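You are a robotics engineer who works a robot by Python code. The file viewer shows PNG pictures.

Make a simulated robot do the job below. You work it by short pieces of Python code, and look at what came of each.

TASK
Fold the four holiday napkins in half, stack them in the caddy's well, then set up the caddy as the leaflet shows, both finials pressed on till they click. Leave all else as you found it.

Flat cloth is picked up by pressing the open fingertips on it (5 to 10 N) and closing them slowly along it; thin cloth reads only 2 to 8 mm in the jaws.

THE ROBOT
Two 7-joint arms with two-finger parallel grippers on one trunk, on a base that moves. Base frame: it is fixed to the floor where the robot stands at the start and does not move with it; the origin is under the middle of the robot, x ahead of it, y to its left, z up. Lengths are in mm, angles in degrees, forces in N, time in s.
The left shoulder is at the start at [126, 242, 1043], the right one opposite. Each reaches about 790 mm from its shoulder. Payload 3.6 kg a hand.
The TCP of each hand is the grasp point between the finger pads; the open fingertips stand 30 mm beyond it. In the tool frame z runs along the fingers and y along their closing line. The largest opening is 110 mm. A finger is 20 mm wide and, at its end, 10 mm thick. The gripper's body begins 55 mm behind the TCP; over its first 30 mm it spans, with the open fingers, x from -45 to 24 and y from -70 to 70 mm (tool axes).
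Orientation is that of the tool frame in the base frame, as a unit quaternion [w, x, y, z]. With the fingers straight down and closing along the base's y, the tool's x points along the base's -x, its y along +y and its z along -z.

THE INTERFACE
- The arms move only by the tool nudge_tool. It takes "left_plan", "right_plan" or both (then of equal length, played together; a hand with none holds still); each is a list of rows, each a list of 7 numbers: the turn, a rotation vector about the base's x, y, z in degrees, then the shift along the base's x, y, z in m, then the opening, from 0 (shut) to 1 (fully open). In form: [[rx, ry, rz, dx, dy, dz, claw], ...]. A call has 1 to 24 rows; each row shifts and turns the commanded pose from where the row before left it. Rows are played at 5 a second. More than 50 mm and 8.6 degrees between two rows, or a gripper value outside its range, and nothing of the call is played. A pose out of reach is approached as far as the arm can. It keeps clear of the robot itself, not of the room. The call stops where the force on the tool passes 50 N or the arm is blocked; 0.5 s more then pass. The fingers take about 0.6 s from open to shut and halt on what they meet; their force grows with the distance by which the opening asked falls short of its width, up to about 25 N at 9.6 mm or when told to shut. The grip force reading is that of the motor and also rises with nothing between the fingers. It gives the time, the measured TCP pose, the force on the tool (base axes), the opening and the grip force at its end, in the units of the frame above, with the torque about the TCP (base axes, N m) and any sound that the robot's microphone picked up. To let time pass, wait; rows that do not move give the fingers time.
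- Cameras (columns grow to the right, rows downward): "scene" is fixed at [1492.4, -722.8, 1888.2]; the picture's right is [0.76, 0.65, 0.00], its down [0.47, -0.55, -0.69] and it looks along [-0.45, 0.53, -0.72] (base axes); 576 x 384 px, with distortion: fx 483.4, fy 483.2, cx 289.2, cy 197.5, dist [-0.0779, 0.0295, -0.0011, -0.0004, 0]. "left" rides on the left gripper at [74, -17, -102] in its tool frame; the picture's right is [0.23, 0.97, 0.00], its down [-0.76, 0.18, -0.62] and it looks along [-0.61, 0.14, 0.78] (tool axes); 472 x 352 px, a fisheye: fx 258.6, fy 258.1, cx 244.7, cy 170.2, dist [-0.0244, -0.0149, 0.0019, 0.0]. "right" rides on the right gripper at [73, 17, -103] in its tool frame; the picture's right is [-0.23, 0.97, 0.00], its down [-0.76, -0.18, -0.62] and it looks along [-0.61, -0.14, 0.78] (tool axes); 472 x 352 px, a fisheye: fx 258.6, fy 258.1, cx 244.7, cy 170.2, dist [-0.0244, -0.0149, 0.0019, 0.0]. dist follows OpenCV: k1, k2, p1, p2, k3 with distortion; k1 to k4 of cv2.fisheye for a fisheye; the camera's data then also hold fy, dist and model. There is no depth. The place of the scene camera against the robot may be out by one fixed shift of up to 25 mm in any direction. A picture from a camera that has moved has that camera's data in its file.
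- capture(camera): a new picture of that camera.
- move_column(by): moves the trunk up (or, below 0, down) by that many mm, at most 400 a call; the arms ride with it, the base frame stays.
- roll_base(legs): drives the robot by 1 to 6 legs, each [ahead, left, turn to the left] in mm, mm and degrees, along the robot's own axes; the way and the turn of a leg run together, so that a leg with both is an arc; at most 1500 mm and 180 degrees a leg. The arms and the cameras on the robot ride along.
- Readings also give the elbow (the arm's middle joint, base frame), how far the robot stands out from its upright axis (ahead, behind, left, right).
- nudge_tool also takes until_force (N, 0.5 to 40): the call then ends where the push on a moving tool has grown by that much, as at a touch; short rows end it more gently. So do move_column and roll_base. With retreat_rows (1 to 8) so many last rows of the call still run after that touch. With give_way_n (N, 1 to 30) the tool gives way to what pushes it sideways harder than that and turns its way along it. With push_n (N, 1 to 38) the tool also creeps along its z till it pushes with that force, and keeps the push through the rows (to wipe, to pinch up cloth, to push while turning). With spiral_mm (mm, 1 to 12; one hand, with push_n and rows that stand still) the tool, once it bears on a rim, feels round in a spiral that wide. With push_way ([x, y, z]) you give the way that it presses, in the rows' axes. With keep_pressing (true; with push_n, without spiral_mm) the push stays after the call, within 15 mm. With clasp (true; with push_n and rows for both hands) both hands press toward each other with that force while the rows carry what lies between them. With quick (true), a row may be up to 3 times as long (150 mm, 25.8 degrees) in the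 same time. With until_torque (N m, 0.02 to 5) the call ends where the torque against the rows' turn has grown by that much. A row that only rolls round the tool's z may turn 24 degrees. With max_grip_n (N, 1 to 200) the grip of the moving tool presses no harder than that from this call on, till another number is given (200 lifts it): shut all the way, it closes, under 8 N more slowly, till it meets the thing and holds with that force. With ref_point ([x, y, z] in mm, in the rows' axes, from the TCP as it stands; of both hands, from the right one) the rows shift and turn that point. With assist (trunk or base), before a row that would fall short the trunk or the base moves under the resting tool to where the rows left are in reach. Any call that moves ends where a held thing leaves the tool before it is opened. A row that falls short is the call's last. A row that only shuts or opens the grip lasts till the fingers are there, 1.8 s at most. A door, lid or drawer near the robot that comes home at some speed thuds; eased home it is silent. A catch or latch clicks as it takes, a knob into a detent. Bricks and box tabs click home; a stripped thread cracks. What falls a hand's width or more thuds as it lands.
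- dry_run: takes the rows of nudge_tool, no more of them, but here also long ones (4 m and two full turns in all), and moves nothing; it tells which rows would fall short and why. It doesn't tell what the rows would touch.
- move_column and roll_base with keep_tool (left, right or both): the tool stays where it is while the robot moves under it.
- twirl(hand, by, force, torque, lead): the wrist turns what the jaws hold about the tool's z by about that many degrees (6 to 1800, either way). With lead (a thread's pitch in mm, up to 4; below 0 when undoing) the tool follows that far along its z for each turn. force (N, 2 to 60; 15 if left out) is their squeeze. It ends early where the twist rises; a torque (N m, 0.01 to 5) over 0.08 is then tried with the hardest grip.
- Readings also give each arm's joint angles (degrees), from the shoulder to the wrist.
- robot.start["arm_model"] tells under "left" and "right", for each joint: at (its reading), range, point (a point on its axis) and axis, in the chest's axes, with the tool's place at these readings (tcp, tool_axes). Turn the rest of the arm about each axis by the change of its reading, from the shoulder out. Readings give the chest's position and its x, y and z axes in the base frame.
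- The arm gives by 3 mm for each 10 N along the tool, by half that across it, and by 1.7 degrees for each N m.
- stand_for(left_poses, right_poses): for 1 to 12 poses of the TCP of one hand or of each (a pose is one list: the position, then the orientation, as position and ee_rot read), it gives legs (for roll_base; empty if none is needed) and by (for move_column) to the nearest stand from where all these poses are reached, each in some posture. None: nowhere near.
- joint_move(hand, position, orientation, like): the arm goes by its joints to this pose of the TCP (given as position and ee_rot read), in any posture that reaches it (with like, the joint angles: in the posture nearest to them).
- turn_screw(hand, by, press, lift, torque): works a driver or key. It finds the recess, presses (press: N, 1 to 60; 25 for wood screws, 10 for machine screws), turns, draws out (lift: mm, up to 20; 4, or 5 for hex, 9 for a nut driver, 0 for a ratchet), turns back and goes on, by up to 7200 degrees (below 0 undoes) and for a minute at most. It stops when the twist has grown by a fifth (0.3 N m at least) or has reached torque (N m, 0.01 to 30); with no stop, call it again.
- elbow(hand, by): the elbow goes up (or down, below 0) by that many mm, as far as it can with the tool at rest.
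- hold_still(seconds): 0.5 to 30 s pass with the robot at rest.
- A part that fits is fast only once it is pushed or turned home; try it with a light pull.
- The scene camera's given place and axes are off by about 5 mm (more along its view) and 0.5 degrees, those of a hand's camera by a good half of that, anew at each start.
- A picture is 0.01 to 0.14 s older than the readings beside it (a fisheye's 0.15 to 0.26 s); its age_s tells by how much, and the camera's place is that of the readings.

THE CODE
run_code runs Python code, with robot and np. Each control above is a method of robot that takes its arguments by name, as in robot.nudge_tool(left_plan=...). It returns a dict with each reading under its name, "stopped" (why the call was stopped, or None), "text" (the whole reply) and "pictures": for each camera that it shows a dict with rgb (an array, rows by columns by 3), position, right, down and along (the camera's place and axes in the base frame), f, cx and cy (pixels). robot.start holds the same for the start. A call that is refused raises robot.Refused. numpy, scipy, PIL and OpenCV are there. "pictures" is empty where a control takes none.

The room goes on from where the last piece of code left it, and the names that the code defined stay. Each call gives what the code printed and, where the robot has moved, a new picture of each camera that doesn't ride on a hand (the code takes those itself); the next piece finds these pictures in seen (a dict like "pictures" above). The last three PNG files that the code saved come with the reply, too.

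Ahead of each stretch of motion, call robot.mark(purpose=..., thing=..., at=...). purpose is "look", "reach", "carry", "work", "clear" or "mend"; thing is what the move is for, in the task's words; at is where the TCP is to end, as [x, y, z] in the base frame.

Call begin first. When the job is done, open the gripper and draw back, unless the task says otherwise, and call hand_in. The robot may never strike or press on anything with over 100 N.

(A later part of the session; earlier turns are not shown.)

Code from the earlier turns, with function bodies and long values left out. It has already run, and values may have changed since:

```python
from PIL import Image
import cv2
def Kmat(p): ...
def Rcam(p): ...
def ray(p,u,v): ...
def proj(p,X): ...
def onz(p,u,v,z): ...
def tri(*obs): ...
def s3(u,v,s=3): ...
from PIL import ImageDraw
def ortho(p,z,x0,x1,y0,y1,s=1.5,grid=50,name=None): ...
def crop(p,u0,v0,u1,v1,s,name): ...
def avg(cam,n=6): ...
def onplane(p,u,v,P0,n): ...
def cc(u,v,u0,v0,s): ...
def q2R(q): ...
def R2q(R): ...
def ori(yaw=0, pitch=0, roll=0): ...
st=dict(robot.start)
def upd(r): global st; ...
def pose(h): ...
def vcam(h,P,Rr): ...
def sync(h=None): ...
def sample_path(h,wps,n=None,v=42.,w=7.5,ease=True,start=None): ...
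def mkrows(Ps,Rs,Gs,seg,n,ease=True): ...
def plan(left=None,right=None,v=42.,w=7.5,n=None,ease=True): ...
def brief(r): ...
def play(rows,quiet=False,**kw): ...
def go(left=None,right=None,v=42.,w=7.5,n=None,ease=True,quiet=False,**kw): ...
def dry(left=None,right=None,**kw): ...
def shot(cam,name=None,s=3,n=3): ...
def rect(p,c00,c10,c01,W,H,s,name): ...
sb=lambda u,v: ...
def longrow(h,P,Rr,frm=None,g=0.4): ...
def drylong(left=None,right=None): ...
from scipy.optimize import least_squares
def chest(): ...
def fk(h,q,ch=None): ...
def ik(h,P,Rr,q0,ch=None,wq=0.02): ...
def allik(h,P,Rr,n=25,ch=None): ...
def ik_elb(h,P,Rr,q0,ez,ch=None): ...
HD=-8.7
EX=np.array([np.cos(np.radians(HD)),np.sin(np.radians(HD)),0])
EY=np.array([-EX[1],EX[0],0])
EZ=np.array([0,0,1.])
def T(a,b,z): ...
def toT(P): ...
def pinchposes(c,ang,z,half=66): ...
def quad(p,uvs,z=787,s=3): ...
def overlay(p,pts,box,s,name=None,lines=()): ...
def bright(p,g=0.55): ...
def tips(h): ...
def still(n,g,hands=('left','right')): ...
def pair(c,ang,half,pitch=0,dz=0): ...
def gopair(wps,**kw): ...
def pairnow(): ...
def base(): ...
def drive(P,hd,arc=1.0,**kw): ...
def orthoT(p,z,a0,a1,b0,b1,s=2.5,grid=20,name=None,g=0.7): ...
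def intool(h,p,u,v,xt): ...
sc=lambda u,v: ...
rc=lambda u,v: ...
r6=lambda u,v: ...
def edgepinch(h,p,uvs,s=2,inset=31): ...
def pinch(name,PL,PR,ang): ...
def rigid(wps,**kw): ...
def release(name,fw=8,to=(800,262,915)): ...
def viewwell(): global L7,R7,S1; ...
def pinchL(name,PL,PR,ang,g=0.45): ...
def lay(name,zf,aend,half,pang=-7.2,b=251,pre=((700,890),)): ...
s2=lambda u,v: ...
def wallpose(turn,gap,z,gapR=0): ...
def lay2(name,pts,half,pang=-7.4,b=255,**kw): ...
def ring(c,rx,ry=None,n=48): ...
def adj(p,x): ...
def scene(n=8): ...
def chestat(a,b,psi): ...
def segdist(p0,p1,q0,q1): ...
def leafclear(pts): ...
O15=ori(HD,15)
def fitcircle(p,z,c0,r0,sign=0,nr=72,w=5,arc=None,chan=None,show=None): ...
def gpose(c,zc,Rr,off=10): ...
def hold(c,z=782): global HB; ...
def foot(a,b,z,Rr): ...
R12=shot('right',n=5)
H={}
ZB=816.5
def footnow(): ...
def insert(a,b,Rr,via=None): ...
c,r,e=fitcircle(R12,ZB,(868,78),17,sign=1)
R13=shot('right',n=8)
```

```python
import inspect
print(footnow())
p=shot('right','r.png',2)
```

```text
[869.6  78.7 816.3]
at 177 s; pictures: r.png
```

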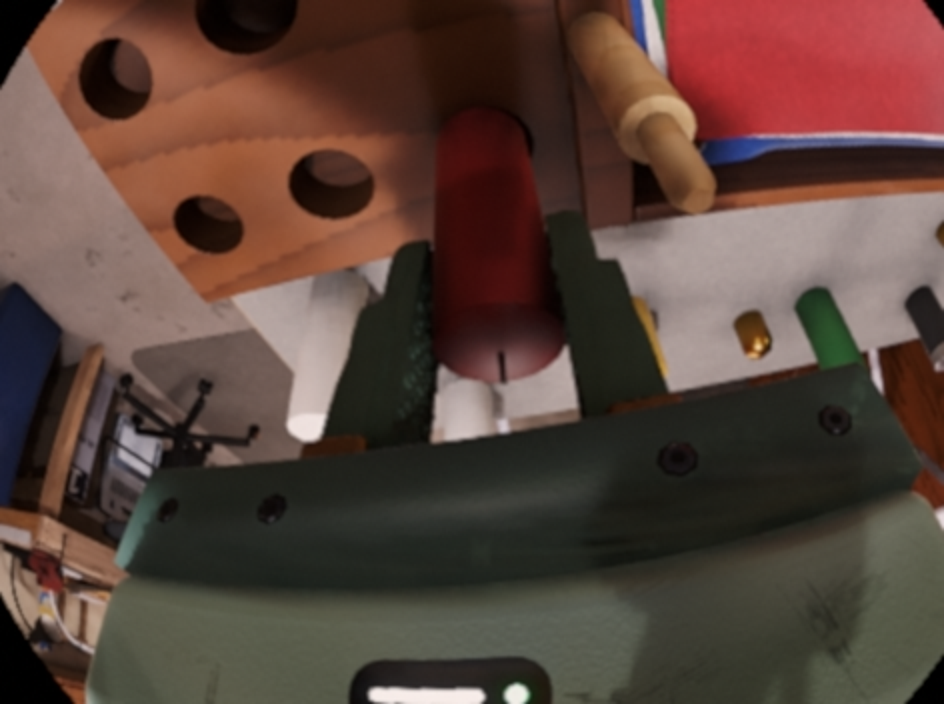

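```python
robot.mark(purpose='carry',thing='red candle',at=[float(x) for x in foot(870.9,80.3,792,O15)])
sync('right')
d=T(1.3,1.6,0)/1000
r=play({'right':[[0,0,0,d[0],d[1],0.0005,0],[0,0,0,0,0,0,0]]+[[0,0,0,0,0,-0.005,0]]*7},until_force=5)
print('foot',footnow())
p=shot('right','r.png',2)
```

```text
t=179.2 stopped=stopped in row 9 (right hand): the force on the tool changed by as much as was asked; the commanded pose now lies on the row's line, as far along as the tool got
 left: P=[531.9, 687.1, 961.0] F=[0.3, -0.5, 0.3] M=[0.06, 0.05, 0.02] open=44.9 gf=0.2
 right: P=[869.6, -51.9, 880.5] F=[-0.2, 0.1, -0.3] M=[-0.02, -0.01, 0.0] open=31.0 gf=25.1
  > right joints allow a turn about the tool's z of: [100.0, -260.0]
  > stopped in row 9 (right hand): the force on the tool changed by as much as was asked; the commanded pose now lies on the row's line, as far along as the tool got
foot [870.7  80.5 794.8]
at 179 s; pictures: scene, r.png
```

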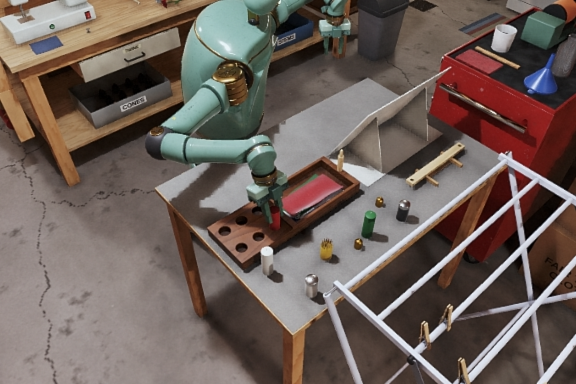

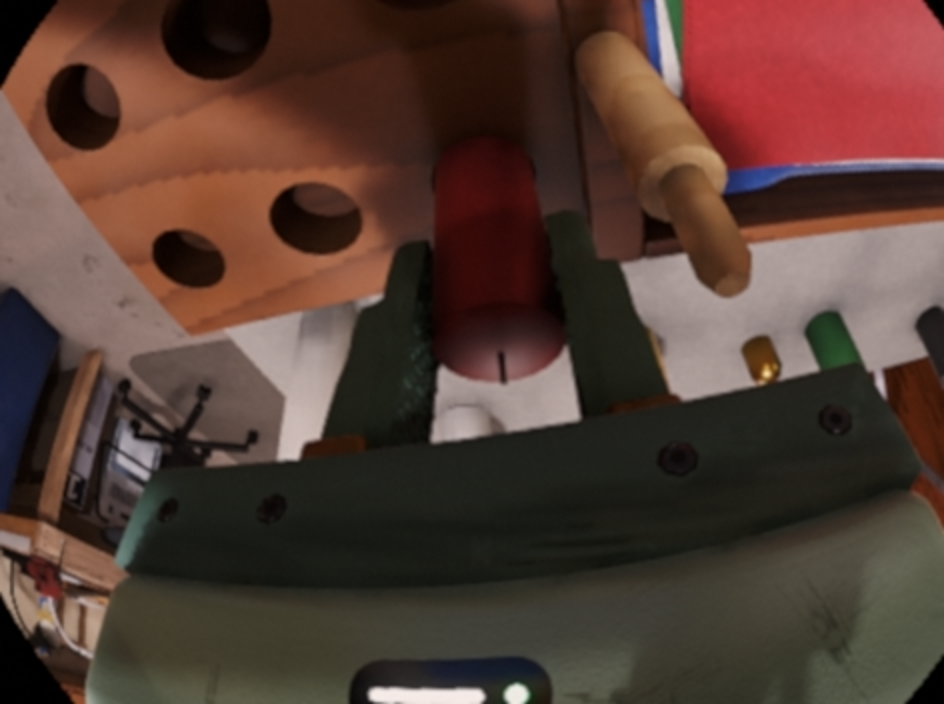

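```python
for nm,c0,r0 in (('B2',(870,18.7),17.3),('B3',(870,-43),17.3),('F2',(790,18.7),20),('F3',(790,-43),20)):
    try:
        print(nm,fitcircle(p,ZB,c0,r0,1))
    except Exception as e: print(nm,e)
orthoT(p,ZB,740,920,-90,130,s=4,name='o.png')
pB1=p
# green candle as seen from here
overlay(p,[T(1058,286,782),T(1058,286,872),T(962,-23,782),T(962,-23,872)],None,2,'ov.png') if False else None
```

```text
B2 (array([870.4,  18.5]), np.float64(17.4739525105767), np.float64(0.1767587878104521))
B3 (array([869.5, -44. ]), np.float64(17.287652972220386), np.float64(0.2769184746838386))
F2 (array([788.2,  19.4]), np.float64(18.58710526760789), np.float64(0.07932366187883252))
F3 (array([787.5, -43.3]), np.float64(18.46611953799963), np.float64(0.262807891501063))
at 179 s; pictures: o.png
```

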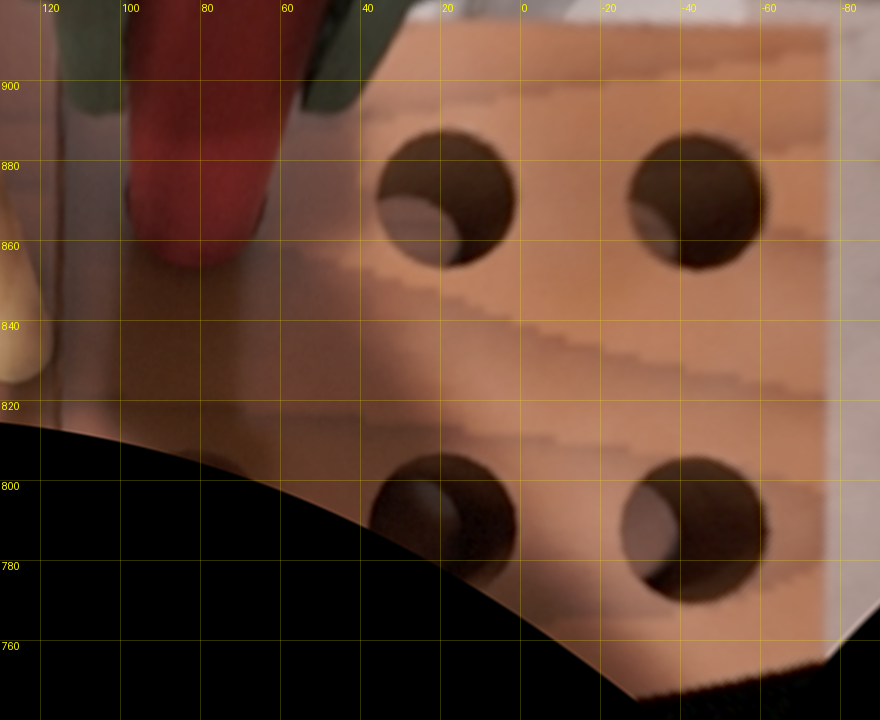

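```python
HOLE={'B1':(870.9,80.6),'B2':(870.4,18.6),'B3':(869.7,-43.6),'F1':(788.8,81.4),'F2':(788.2,19.4),'F3':(787.6,-42.8)}
sync('right')
P0,_=pose('right')
G=gpose((1057,286),858,O15)
pre=G+T(-12,0,50)
print(toT(P0),toT(G))
print(drylong(None,[(P0+T(0,0,55),O15),(pre,O15),(G,O15)]))
```

```text
[867.4  80.2 880.5] [1054.4  286.   867.7]
every row is in reach
at 179 s; pictures: scene
```

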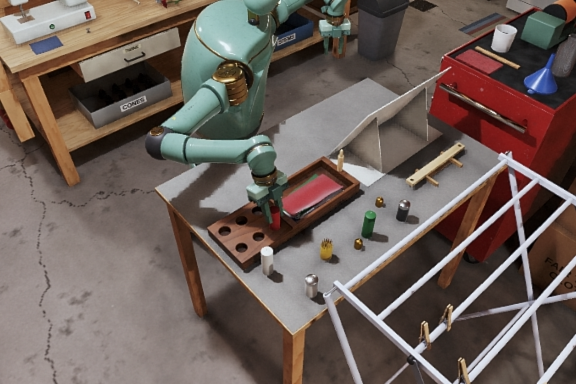

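```python
robot.mark(purpose='clear',thing='red candle',at=[float(x) for x in P0+T(0,0,55)])
r=play(still(2,[0.38,0.38],('right',)))
r=go(right=[(P0+T(2,0,55),O15,0.38)],v=25,quiet=True,until_force=8) if False else None
robot.mark(purpose='reach',thing='green candle',at=[float(x) for x in pre])
r=go(right=[(P0+T(1,0,50),O15,0.38),(P0+T(50,45,72),O15,0.45),(pre+T(-30,-35,12),O15,0.48),(pre,O15,0.48)],v=35)
p=shot('right','r.png',2)
print(fitcircle(p,872,(1057,286),16,0))
orthoT(p,872,1000,1110,230,340,s=5,grid=10,name='o.png')
```

```text
t=179.9 stopped=None
 left: P=[532.1, 687.1, 960.9] F=[0.3, -0.4, 0.2] M=[0.05, 0.04, 0.02] open=44.9 gf=0.1
 right: P=[869.4, -52.3, 879.8] F=[-0.2, 0.2, 0.1] M=[-0.04, -0.03, -0.01] open=42.0 gf=0.0
  > right joints allow a turn about the tool's z of: [100.0, -260.0]
t=182.7 stopped=None
 left: P=[532.1, 687.1, 960.9] F=[0.1, -0.7, 0.0] M=[0.08, 0.0, 0.01] open=44.9 gf=0.0
 right: P=[1073.0, 125.9, 917.2] F=[-0.2, 0.0, 0.1] M=[-0.01, -0.02, 0.01] open=52.3 gf=0.0
  > right joints allow a turn about the tool's z of: [90.0, -260.0]
(array([1055.2,  282.6]), np.float64(16.290990364220313), np.float64(0.2590579927352178))
at 183 s; pictures: scene, r.png, o.png
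```

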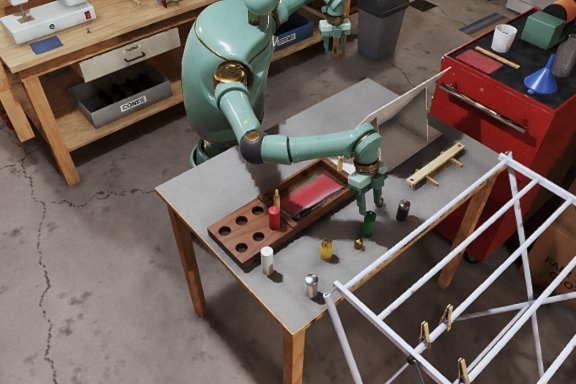

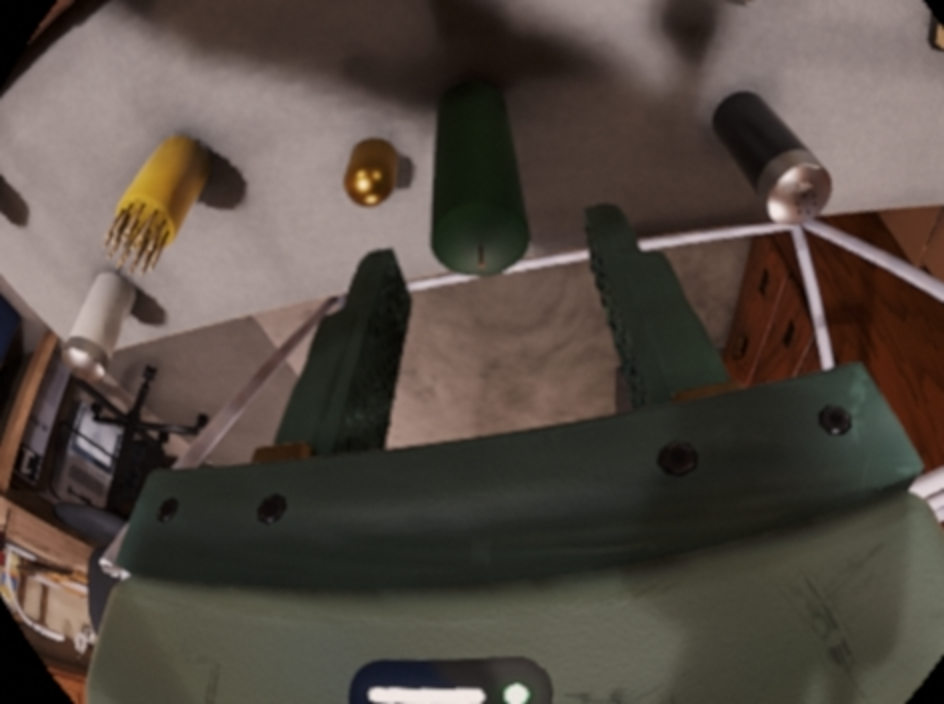

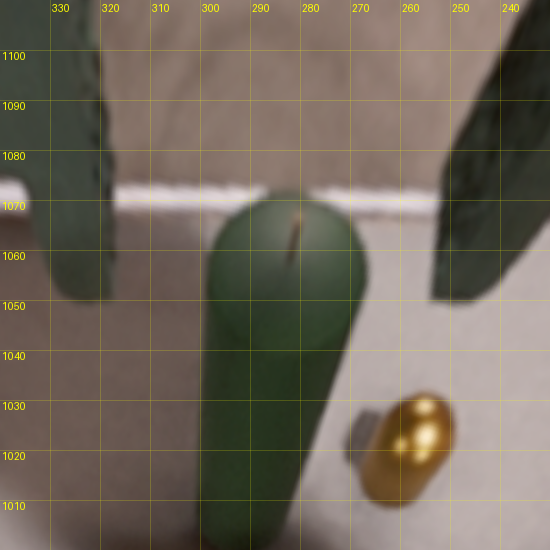

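```python
pG=p
print('green foot',fitcircle(p,782,(1055,283),16,0,arc=(110,250)))
print('fin2',fitcircle(p,782,(1070,230),11,0,arc=(110,250)))
print('pepper',fitcircle(p,782,(1082,417),17,0,arc=(150,290)))
print('tooth',fitcircle(p,782,(1030,136),17,0,arc=(70,200)))
orthoT(p,782,980,1160,0,460,s=2.5,grid=20,name='o.png')
```

```text
green foot (array([1054.3,  282.3]), np.float64(16.100265353975296), np.float64(0.2761245892324672))
fin2 (array([1066.1,  230.5]), np.float64(12.027306524719227), np.float64(0.20597416292036244))
pepper (array([1081.5,  415.9]), np.float64(16.993181995573675), np.float64(0.22419889671991206))
tooth (array([1037.3,  130.3]), np.float64(25.12544820508398), np.float64(0.5711036865664729))
at 183 s; pictures: o.png
```

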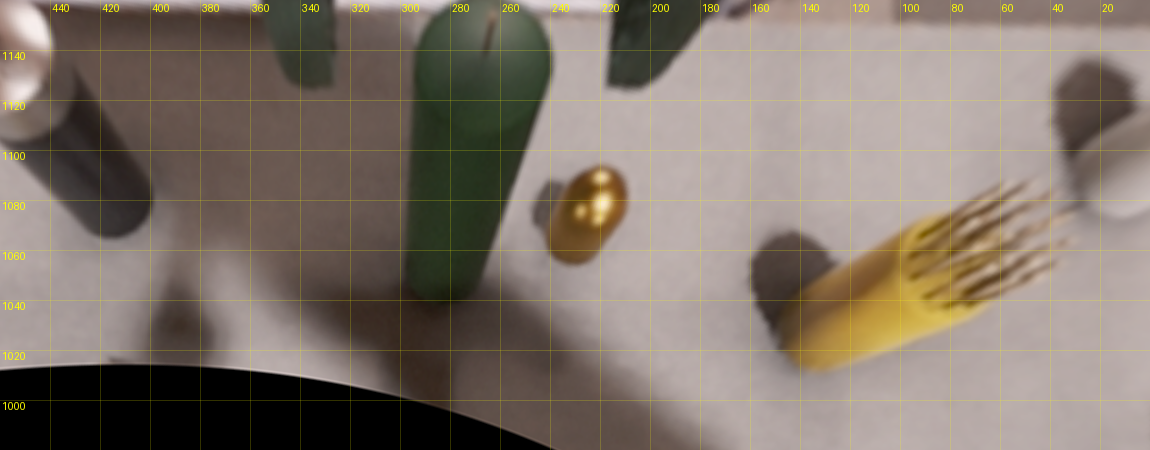

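```python
c=(1054.7,282.4)
G=gpose(c,858,O15)
robot.mark(purpose='reach',thing='green candle',at=[float(x) for x in G])
sync('right')
r=go(right=[(G+T(-3,0,22),O15,0.46),(G,O15,0.44)],v=18,quiet=True)
r=play(still(3,[0.3,0,0],('right',)))
hold(c); print(toT(pose('right')[0]))
a,b=HOLE['B2']
robot.mark(purpose='carry',thing='green candle',at=[float(x) for x in foot(a,b,795,O15)])
sync('right')
r=go(right=[(foot(1052,279,830,O15),O15,0),(foot(965,140,885,O15),O15,0),(foot(905,35,872,O15),O15,0),(foot(a+1,b,842,O15),O15,0),(foot(a,b,ZB+6,O15),O15,0)],v=32)
print(footnow())
p=shot('right','r.png',2)
orthoT(p,footnow()[2],820,920,-30,70,s=7,grid=10,name='o.png')
```

```text
t=185.2 stopped=None
 left: P=[532.1, 687.2, 960.8] F=[0.1, -0.6, 0.1] M=[0.06, 0.02, 0.01] open=44.9 gf=0.1
 right: P=[1082.7, 119.6, 867.9] F=[0.7, -0.2, 2.1] M=[-0.01, -0.12, 0.01] open=31.0 gf=25.0
  > right joints allow a turn about the tool's z of: [90.0, -250.0]
foot in tool [20.4  0.2 83.5]
[1052.2  282.   867.9]
t=188.7 stopped=None
 left: P=[532.1, 687.0, 960.9] F=[0.3, -0.6, 0.2] M=[0.08, 0.03, 0.0] open=44.9 gf=0.0
 right: P=[860.9, -113.4, 908.0] F=[-0.5, 0.1, -0.9] M=[-0.02, -0.06, 0.01] open=31.0 gf=24.5
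  > right joints allow a turn about the tool's z of: [120.0, -260.0]
[869.6  18.8 822.1]
at 189 s; pictures: scene, r.png, o.png
```

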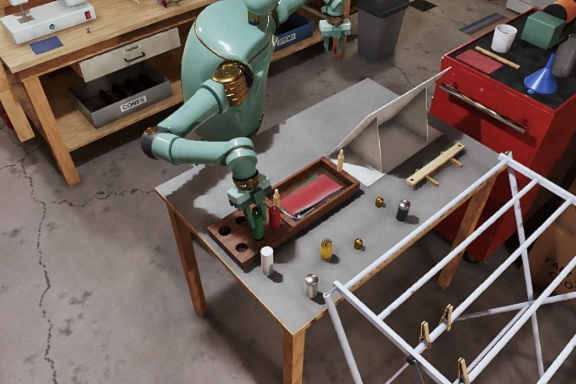

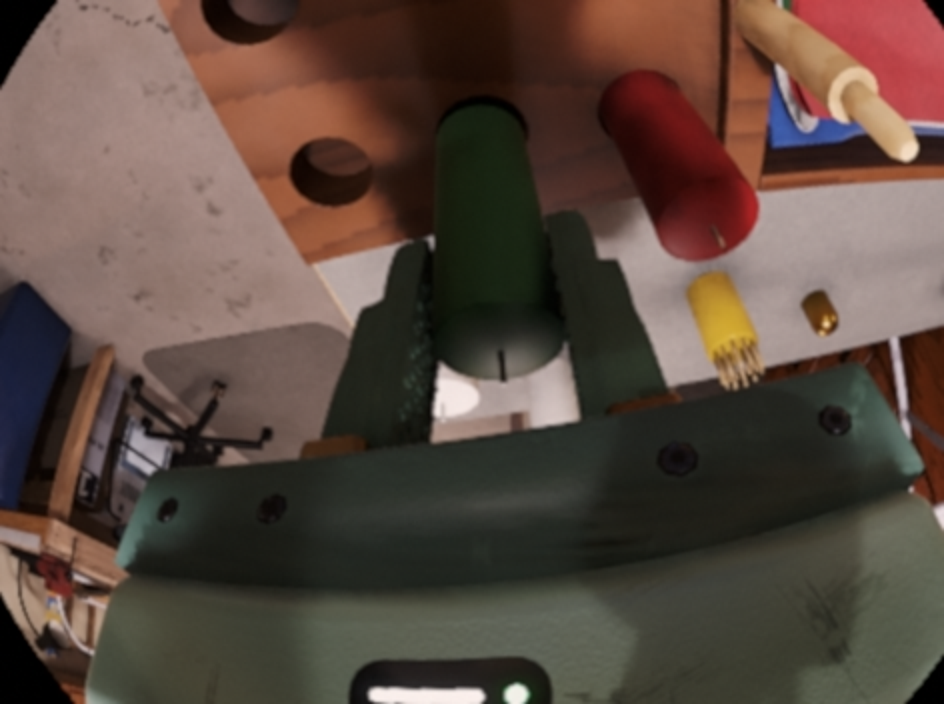

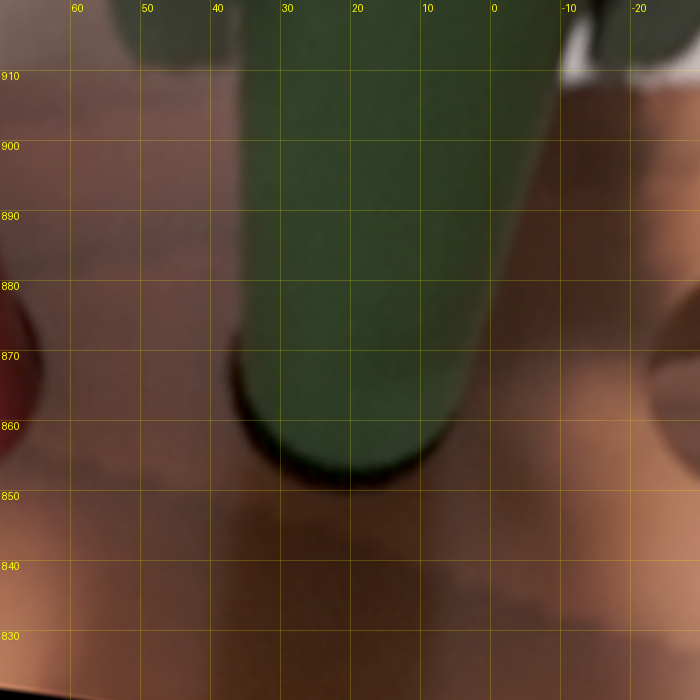

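```python
def fitfix(p,z,c0,r,sign,arc=(110,250),w=3,nr=50):
    img=p['rgb'].astype(np.float32); c=np.array(c0,float)
    for it in range(4):
        th=np.radians(np.linspace(*arc,nr)); rs=r+np.linspace(-w,w,41)
        A=c[0]+np.cos(th)[:,None]*rs; B=c[1]+np.sin(th)[:,None]*rs
        uv=proj(p,A[...,None]*EX+B[...,None]*EY+z*EZ).astype(np.float32)
        pr=cv2.remap(img,uv[...,0],uv[...,1],cv2.INTER_CUBIC); pr=cv2.GaussianBlur(pr,(7,3),0)
        g=np.gradient(pr,axis=1); g=np.linalg.norm(g,axis=2) if sign==0 else sign*g.sum(2)
        k=g[:,2:-2].argmax(1)+2; wt=g[np.arange(nr),k]
        pa=A[np.arange(nr),k]; pb=B[np.arange(nr),k]
        s=least_squares(lambda x:(np.hypot(pa-x[0],pb-x[1])-r)*np.sqrt(np.clip(wt/np.median(wt),0,1.5)),c,loss='cauchy',f_scale=0.5)
        c=s.x; w=max(w*0.8,2)
    return c,round(float(np.median(np.abs(s.fun))),2)
f=footnow()
print('foot',fitfix(p,f[2],f[:2],16,-1,(100,240)))
print('hole',fitfix(p,ZB,HOLE['B2'],17.3,1,(100,240)))
print('B3',fitcircle(p,ZB,HOLE['B3'],17.3,1))
```

```text
foot (array([869.1,  19.4]), 0.09)
hole (array([869.5,  20.1]), 0.11)
B3 (array([868.6, -41.6]), np.float64(17.16241799558415), np.float64(0.2434511194954545))
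at 189 s; pictures: none, as the robot has not moved
```

```python
def lower(da,db,n=8,F=5):
    d=T(da,db,0)/1000
    r=play({'right':[[0,0,0,d[0],d[1],-0.002,0]]+[[0,0,0,0,0,-0.005,0]]*n},until_force=F)
    print('foot',footnow()); return r
r=lower(0.5,0.7)
p=shot('right','r.png',2)
```

```text
t=190.8 stopped=stopped in row 8 (right hand): the force on the tool changed by as much as was asked; the commanded pose now lies on the row's line, as far along as the tool got
 left: P=[531.9, 687.2, 960.9] F=[1.0, -0.6, 0.2] M=[0.07, 0.13, 0.0] open=44.9 gf=0.1
 right: P=[862.3, -113.2, 880.5] F=[-0.2, 0.0, -0.9] M=[-0.01, -0.03, 0.01] open=31.0 gf=25.4
  > right joints allow a turn about the tool's z of: [120.0, -250.0]
  > stopped in row 8 (right hand): the force on the tool changed by as much as was asked; the commanded pose now lies on the row's line, as far along as the tool got
foot [871.   19.2 794.6]
at 191 s; pictures: scene, r.png
```

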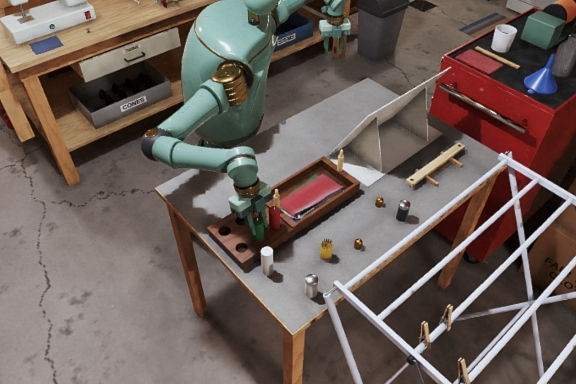

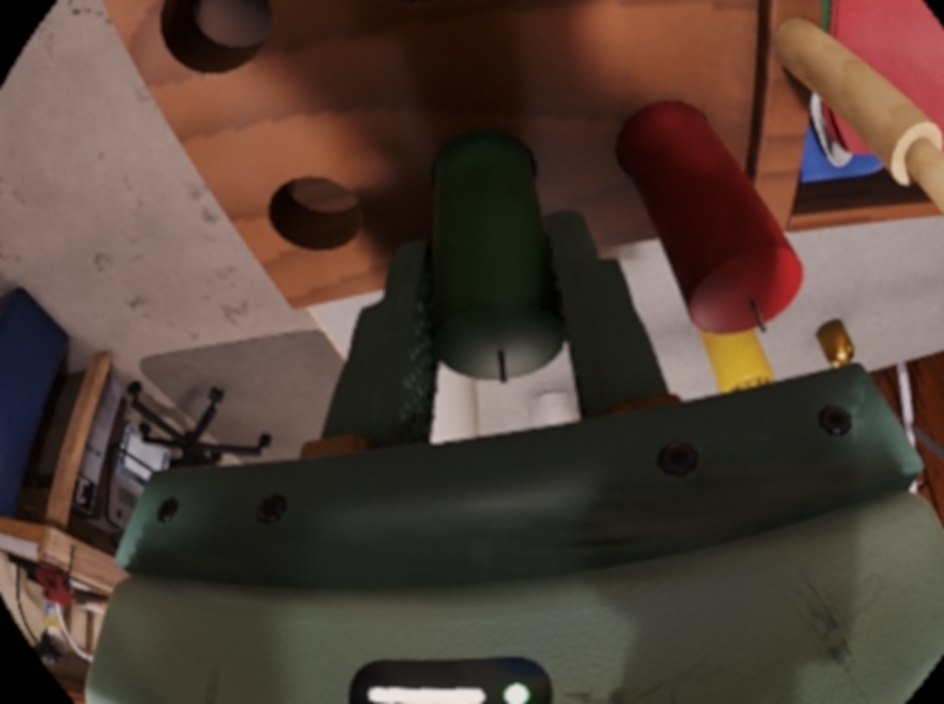

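```python
sync('right'); P0,_=pose('right')
G=gpose((959,-23),858,O15); pre=G+T(-12,0,52)
robot.mark(purpose='clear',thing='green candle',at=[float(x) for x in P0+T(0,0,50)])
r=play(still(2,[0.38,0.38],('right',)),quiet=True)
robot.mark(purpose='reach',thing='white candle',at=[float(x) for x in pre])
r=go(right=[(P0+T(1,0,48),O15,0.38),(P0+T(30,-16,58),O15,0.44),(pre,O15,0.48)],v=28)
p=shot('right','r.png',2)
print('top',fitcircle(p,872,(959,-23),16,0))
print('foot',fitfix(p,782,(959,-23),16,0,(110,250),w=5))
orthoT(p,872,905,1015,-80,30,s=5,grid=10,name='o.png')
```

```text
t=193.6 stopped=None
 left: P=[532.0, 687.1, 960.9] F=[0.5, -0.9, 0.4] M=[0.11, 0.07, 0.0] open=44.9 gf=0.0
 right: P=[929.9, -165.2, 919.0] F=[-0.5, -0.1, 0.2] M=[0.0, -0.06, 0.01] open=52.0 gf=0.1
  > right joints allow a turn about the tool's z of: [130.0, -230.0]
top (array([958. , -21.1]), np.float64(15.917213165217383), np.float64(0.2886882493231028))
foot (array([957.2, -21.3]), 0.18)
at 194 s; pictures: scene, r.png, o.png
```

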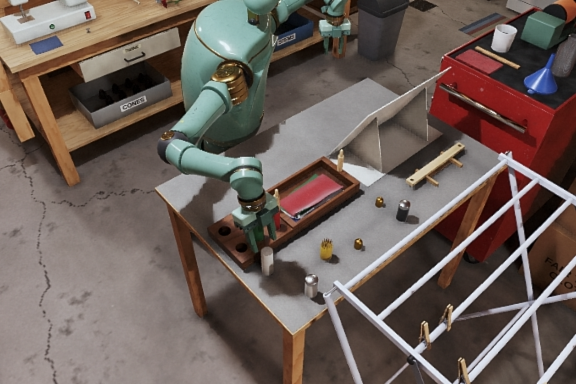

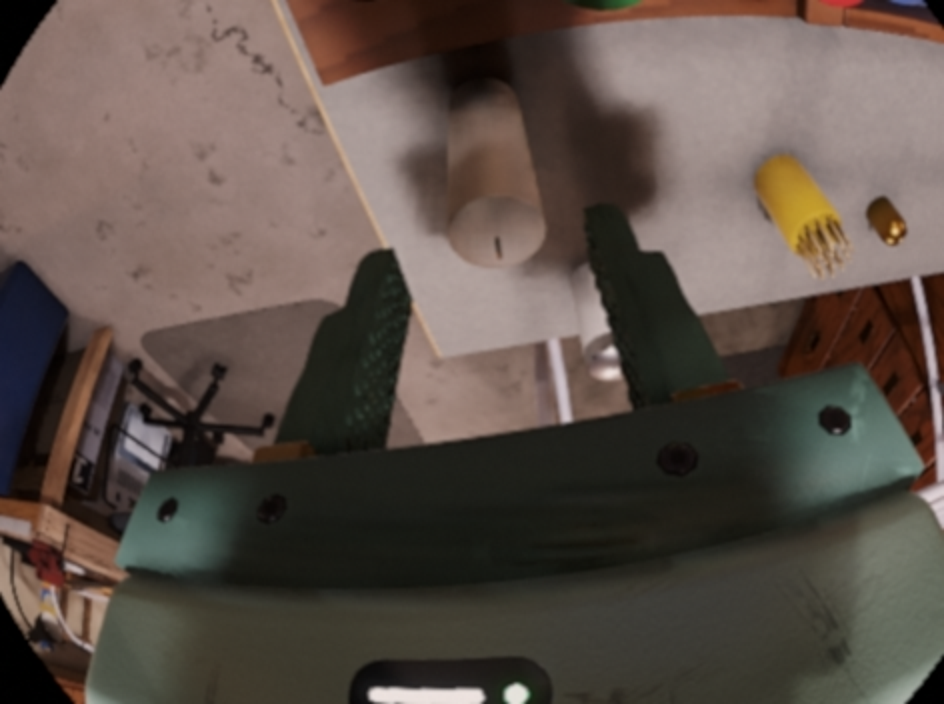

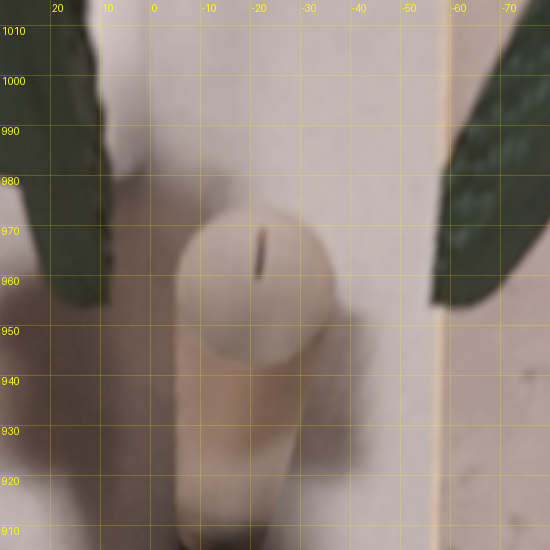

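```python
pW=p
c=(957.6,-21.2)
G=gpose(c,858,O15)
robot.mark(purpose='reach',thing='white candle',at=[float(x) for x in G])
sync('right')
r=go(right=[(G+T(-3,0,22),O15,0.46),(G,O15,0.44)],v=18,quiet=True)
r=play(still(3,[0.3,0,0],('right',)))
hold(c); print(toT(pose('right')[0]))
a,b=869.5,-42.3
robot.mark(purpose='carry',thing='white candle',at=[float(x) for x in foot(a,b,795,O15)])
sync('right')
r=go(right=[(foot(956,-22,828,O15),O15,0),(foot(925,-36,846,O15),O15,0),(foot(a+6,b,840,O15),O15,0),(foot(a,b,ZB+6,O15),O15,0)],v=22)
f=footnow(); print(f)
p=shot('right','r.png',2)
print('foot',fitfix(p,f[2],f[:2],16,-1,(100,240)))
print('hole',fitfix(p,ZB,(a,b),17.3,1,(100,240)))
orthoT(p,footnow()[2],820,920,-90,10,s=7,grid=10,name='o.png')
```

```text
t=196.5 stopped=None
 left: P=[532.0, 687.1, 960.9] F=[0.5, -0.9, 0.4] M=[0.1, 0.07, -0.01] open=44.9 gf=0.0
 right: P=[940.5, -165.4, 868.0] F=[-0.7, -0.4, 1.3] M=[0.0, 0.0, 0.01] open=31.1 gf=24.5
  > right joints allow a turn about the tool's z of: [130.0, -220.0]
foot in tool [19.6 -0.2 83.8]
[954.7 -21.2 868. ]
t=198.9 stopped=None
 left: P=[532.1, 687.0, 960.9] F=[0.0, -0.8, -0.2] M=[0.09, -0.02, 0.0] open=44.9 gf=0.1
 right: P=[851.3, -172.9, 907.0] F=[-0.2, -0.2, -0.6] M=[0.02, -0.02, 0.02] open=31.1 gf=25.1
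  > right joints allow a turn about the tool's z of: [130.0, -250.0]
[870.7 -42.  821. ]
foot (array([871.1, -41.3]), 0.1)
hole (array([869.3, -41.1]), 0.11)
at 199 s; pictures: scene, r.png, o.png
```

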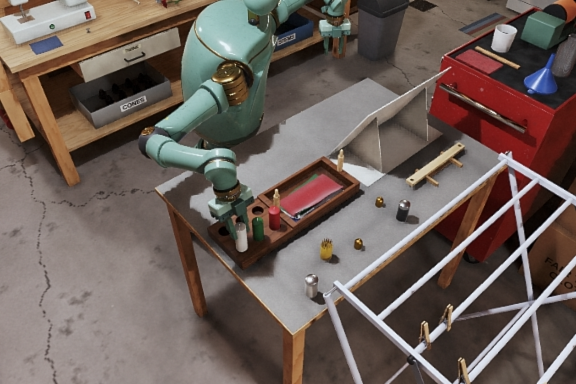

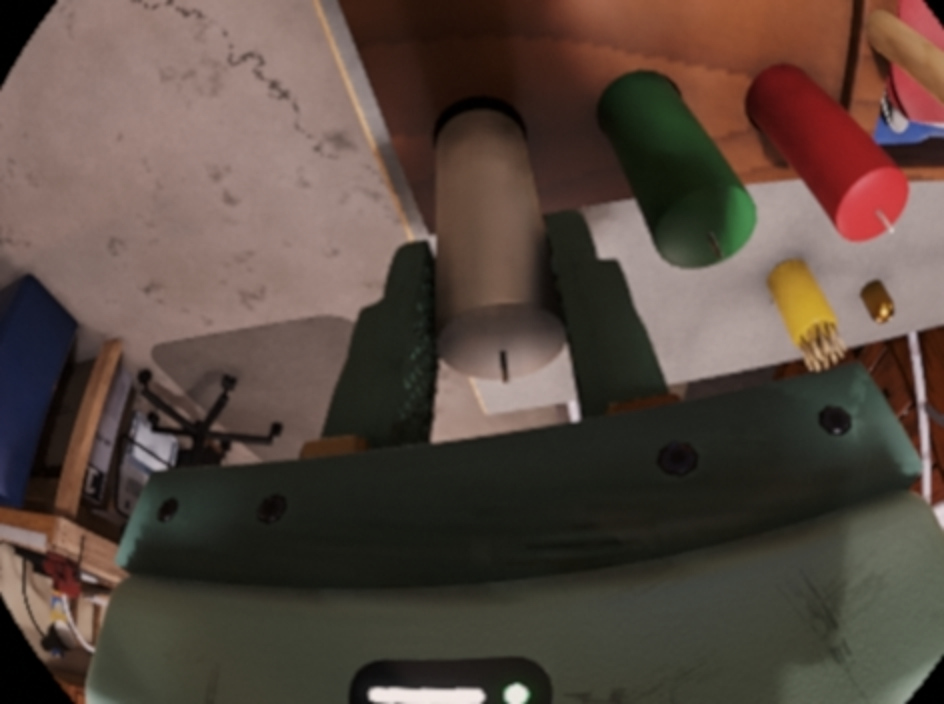

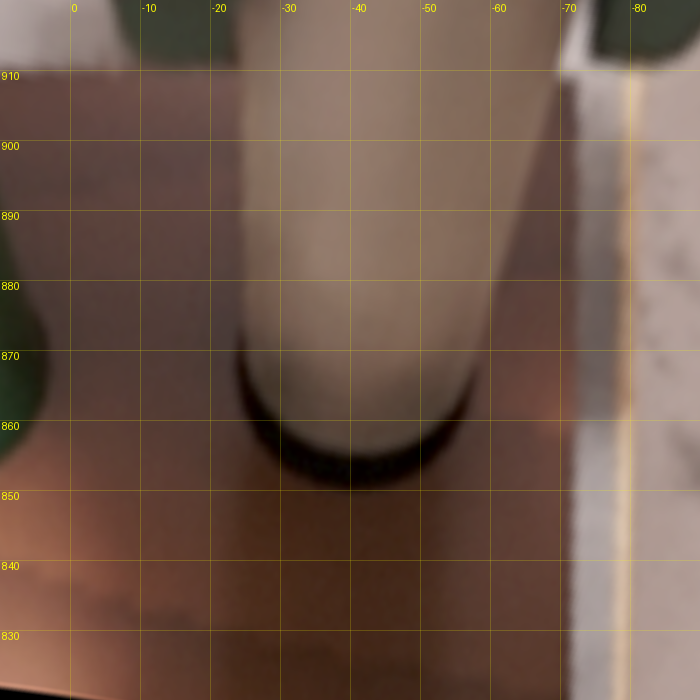

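```python
def lower(da,db,n=8,F=5):
    d=T(da,db,0)/1000
    r=play({'right':[[0,0,0,d[0],d[1],-0.001,0],[0,0,0,0,0,-0.003,0]]+[[0,0,0,0,0,-0.005,0]]*n},until_force=F)
    print('foot',footnow()); return r
r=lower(-1.5,0.2,7)
p=shot('right','r.png',2)
```

```text
t=201.1 stopped=stopped in row 8 (right hand): the force on the tool changed by as much as was asked; the commanded pose now lies on the row's line, as far along as the tool got
 left: P=[531.9, 687.1, 960.9] F=[0.7, -0.7, 0.0] M=[0.08, 0.08, 0.0] open=44.9 gf=0.0
 right: P=[849.7, -172.9, 881.8] F=[-0.5, 0.0, -0.5] M=[0.0, -0.05, 0.01] open=31.1 gf=24.5
  > right joints allow a turn about the tool's z of: [130.0, -240.0]
  > stopped in row 8 (right hand): the force on the tool changed by as much as was asked; the commanded pose now lies on the row's line, as far along as the tool got
foot [869.1 -42.2 795.8]
at 201 s; pictures: scene, r.png
```

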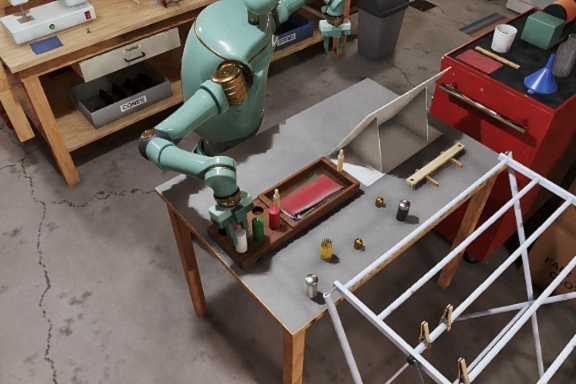

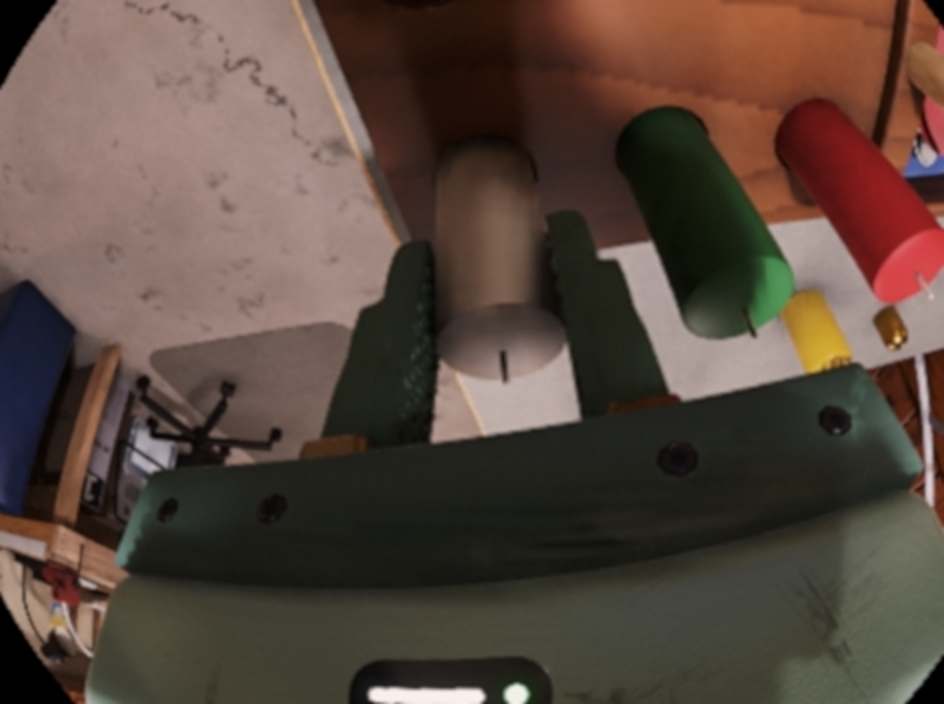

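```python
sync('right'); P0,_=pose('right')
print(st['right'].keys() if isinstance(st,dict) and 'right' in st else type(st))
for yw,pt,yw2 in ((-15,22,0),(-15,20,0),(-15,18,0),(-15,15,0),(-15,22,15),(-10,22,-10)):
    Rs=ori(HD+yw,pt); Rf=ori(HD+yw2,pt)
    G=gpose((1097,20),838,Rs); HBs=Rs.inv().apply(T(1097,20,782)-G)
    Pf=T(788.8,81.4,795)-Rf.apply(HBs)
    print(yw,pt,yw2,drylong(None,[(P0+T(0,0,55),O15),(G+T(-12,0,52),Rs),(G,Rs),(G+T(0,0,120),Rs),(Pf+T(0,0,110),Rf),(Pf,Rf)]))
```

```text
<class 'dict'>
-15 22 0 every row is in reach
-15 20 0 every row is in reach
-15 18 0 every row is in reach
-15 15 0 every row is in reach
-15 22 15 every row is in reach
-10 22 -10 every row is in reach
at 201 s; pictures: scene
```

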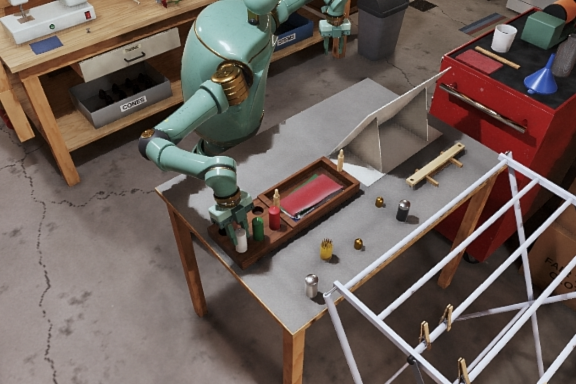

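```python
Rs=ori(HD-15,18)
G=gpose((1097,21),838,Rs); pre=G+T(-14,3,54)
robot.mark(purpose='clear',thing='white candle',at=[float(x) for x in P0+T(0,0,50)])
r=play(still(2,[0.38,0.38],('right',)),quiet=True)
robot.mark(purpose='reach',thing='salt shaker',at=[float(x) for x in pre])
r=go(right=[(P0+T(1,0,48),O15,0.38),(P0+T(55,14,60),ori(HD-4,16),0.45),(pre+T(-40,-10,14),ori(HD-13,18),0.5),(pre,Rs,0.5)],v=35)
p=shot('right','r.png',2)
print('foot',fitfix(p,782,(1097,21),17,0,(100,240),w=6))
orthoT(p,854,1045,1155,-35,75,s=5,grid=10,name='o.png')
```

```text
t=204.4 stopped=None
 left: P=[532.1, 687.0, 961.0] F=[0.2, -0.9, -0.1] M=[0.11, 0.04, -0.01] open=44.9 gf=0.1
 right: P=[1071.0, -138.5, 901.5] F=[-0.1, 0.2, -0.1] M=[-0.04, -0.01, 0.0] open=55.1 gf=0.0
  > right joints allow a turn about the tool's z of: [120.0, -220.0]
foot (array([1090. ,   20.1]), 0.11)
at 204 s; pictures: scene, r.png, o.png
```

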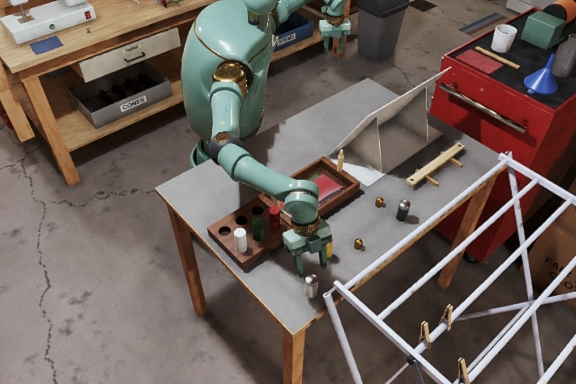

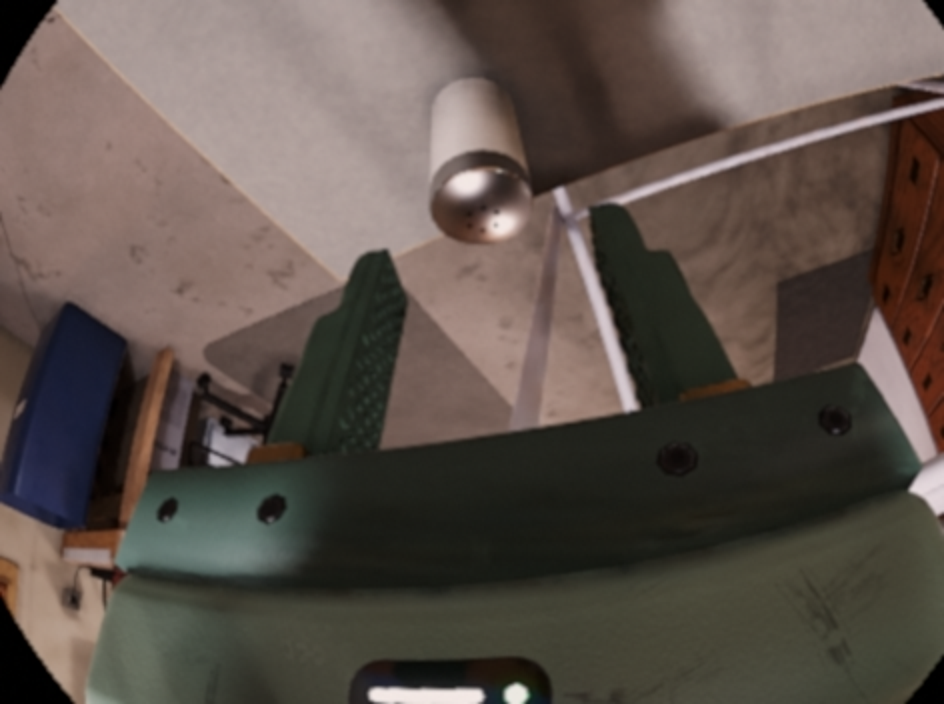

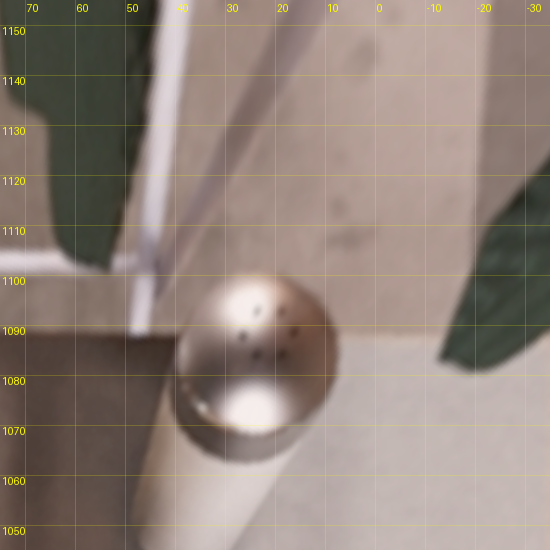

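```python
pS=p
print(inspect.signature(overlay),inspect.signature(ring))
def rings(p,specs,box,s,name):
    im=Image.fromarray(bright(p,0.7)['rgb']).crop(box); im=im.resize((im.width*s,im.height*s),Image.BICUBIC); d=ImageDraw.Draw(im)
    for (a,b,z,r_) in specs:
        th=np.linspace(0,2*np.pi,48)
        uv=proj(p,np.array([T(a+r_*np.cos(t),b+r_*np.sin(t),z) for t in th]))
        for u in uv:
            x,y=(u[0]-box[0]+0.5)*s,(u[1]-box[1]+0.5)*s; d.ellipse([x-1,y-1,x+1,y+1],fill=(0,255,255))
    im.save(name)
rings(p,[(1090,20.1,782,17),(1090,20.1,835,17),(1090,20.1,843,17),(1090,20.1,852,1)],(190,25,290,135),7,'o.png')
```

```text
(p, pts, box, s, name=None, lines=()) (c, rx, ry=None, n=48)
at 204 s; pictures: o.png
```

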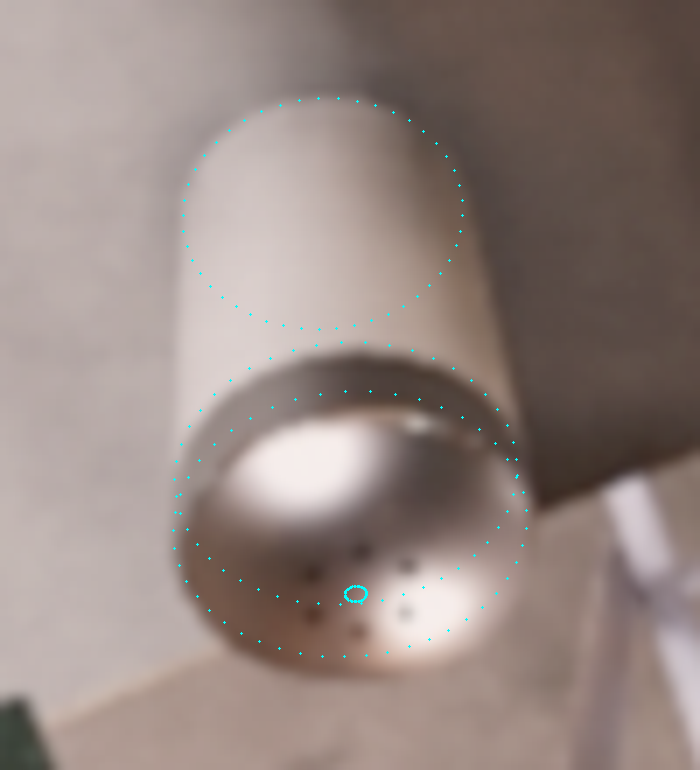

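```python
c=(1090.2,20.1)
G=gpose(c,836,Rs)
robot.mark(purpose='reach',thing='salt shaker',at=[float(x) for x in G])
sync('right')
r=go(right=[(G+T(-3,1,24),Rs,0.48),(G,Rs,0.46)],v=18,quiet=True)
r=play(still(3,[0.32,0,0],('right',)))
hold(c); print(toT(pose('right')[0]))
a,b=HOLE['F1']; R18=ori(HD,18)
robot.mark(purpose='carry',thing='salt shaker',at=[float(x) for x in foot(a,b,795,R18)])
sync('right')
Rm=ori(HD-8,18); Rm2=ori(HD-3,18)
r=go(right=[(foot(1087,20,828,Rs),Rs,0),(foot(1020,25,895,Rs),Rs,0),(foot(930,40,914,Rm),Rm,0),(foot(845,58,914,Rm2),Rm2,0),(foot(797,77,885,R18),R18,0),(foot(a,b,845,R18),R18,0),(foot(a,b,ZB+6,R18),R18,0)],v=32)
f=footnow(); print(f)
p=shot('right','r.png',2)
print('foot',fitfix(p,f[2],f[:2],17,-1,(100,240)))
print('hole',fitfix(p,ZB,(a,b),18.5,1,(100,240)))
orthoT(p,footnow()[2],740,840,30,130,s=7,grid=10,name='o.png')
```

```text
t=207.7 stopped=None
 left: P=[532.3, 687.0, 960.9] F=[0.4, -0.9, 0.2] M=[0.12, 0.07, 0.0] open=44.9 gf=0.1
 right: P=[1078.4, -143.3, 845.7] F=[-0.3, 0.0, 0.0] M=[-0.01, -0.03, 0.01] open=33.0 gf=24.9
  > right joints allow a turn about the tool's z of: [120.0, -220.0]
foot in tool [17.1 -0.2 61.4]
[1087.7   21.5  845.7]
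t=212.1 stopped=None
 left: P=[532.1, 687.0, 960.9] F=[0.1, -0.7, 0.0] M=[0.07, 0.01, 0.0] open=44.9 gf=0.1
 right: P=[789.0, -39.2, 885.7] F=[-0.2, -0.2, -0.6] M=[0.01, -0.02, 0.02] open=33.0 gf=24.6
  > right joints allow a turn about the tool's z of: [100.0, -270.0]
[788.9  80.6 822. ]
foot (array([789.4,  82.1]), 0.18)
hole (array([790.9,  82.3]), 0.1)
at 212 s; pictures: scene, r.png, o.png
```

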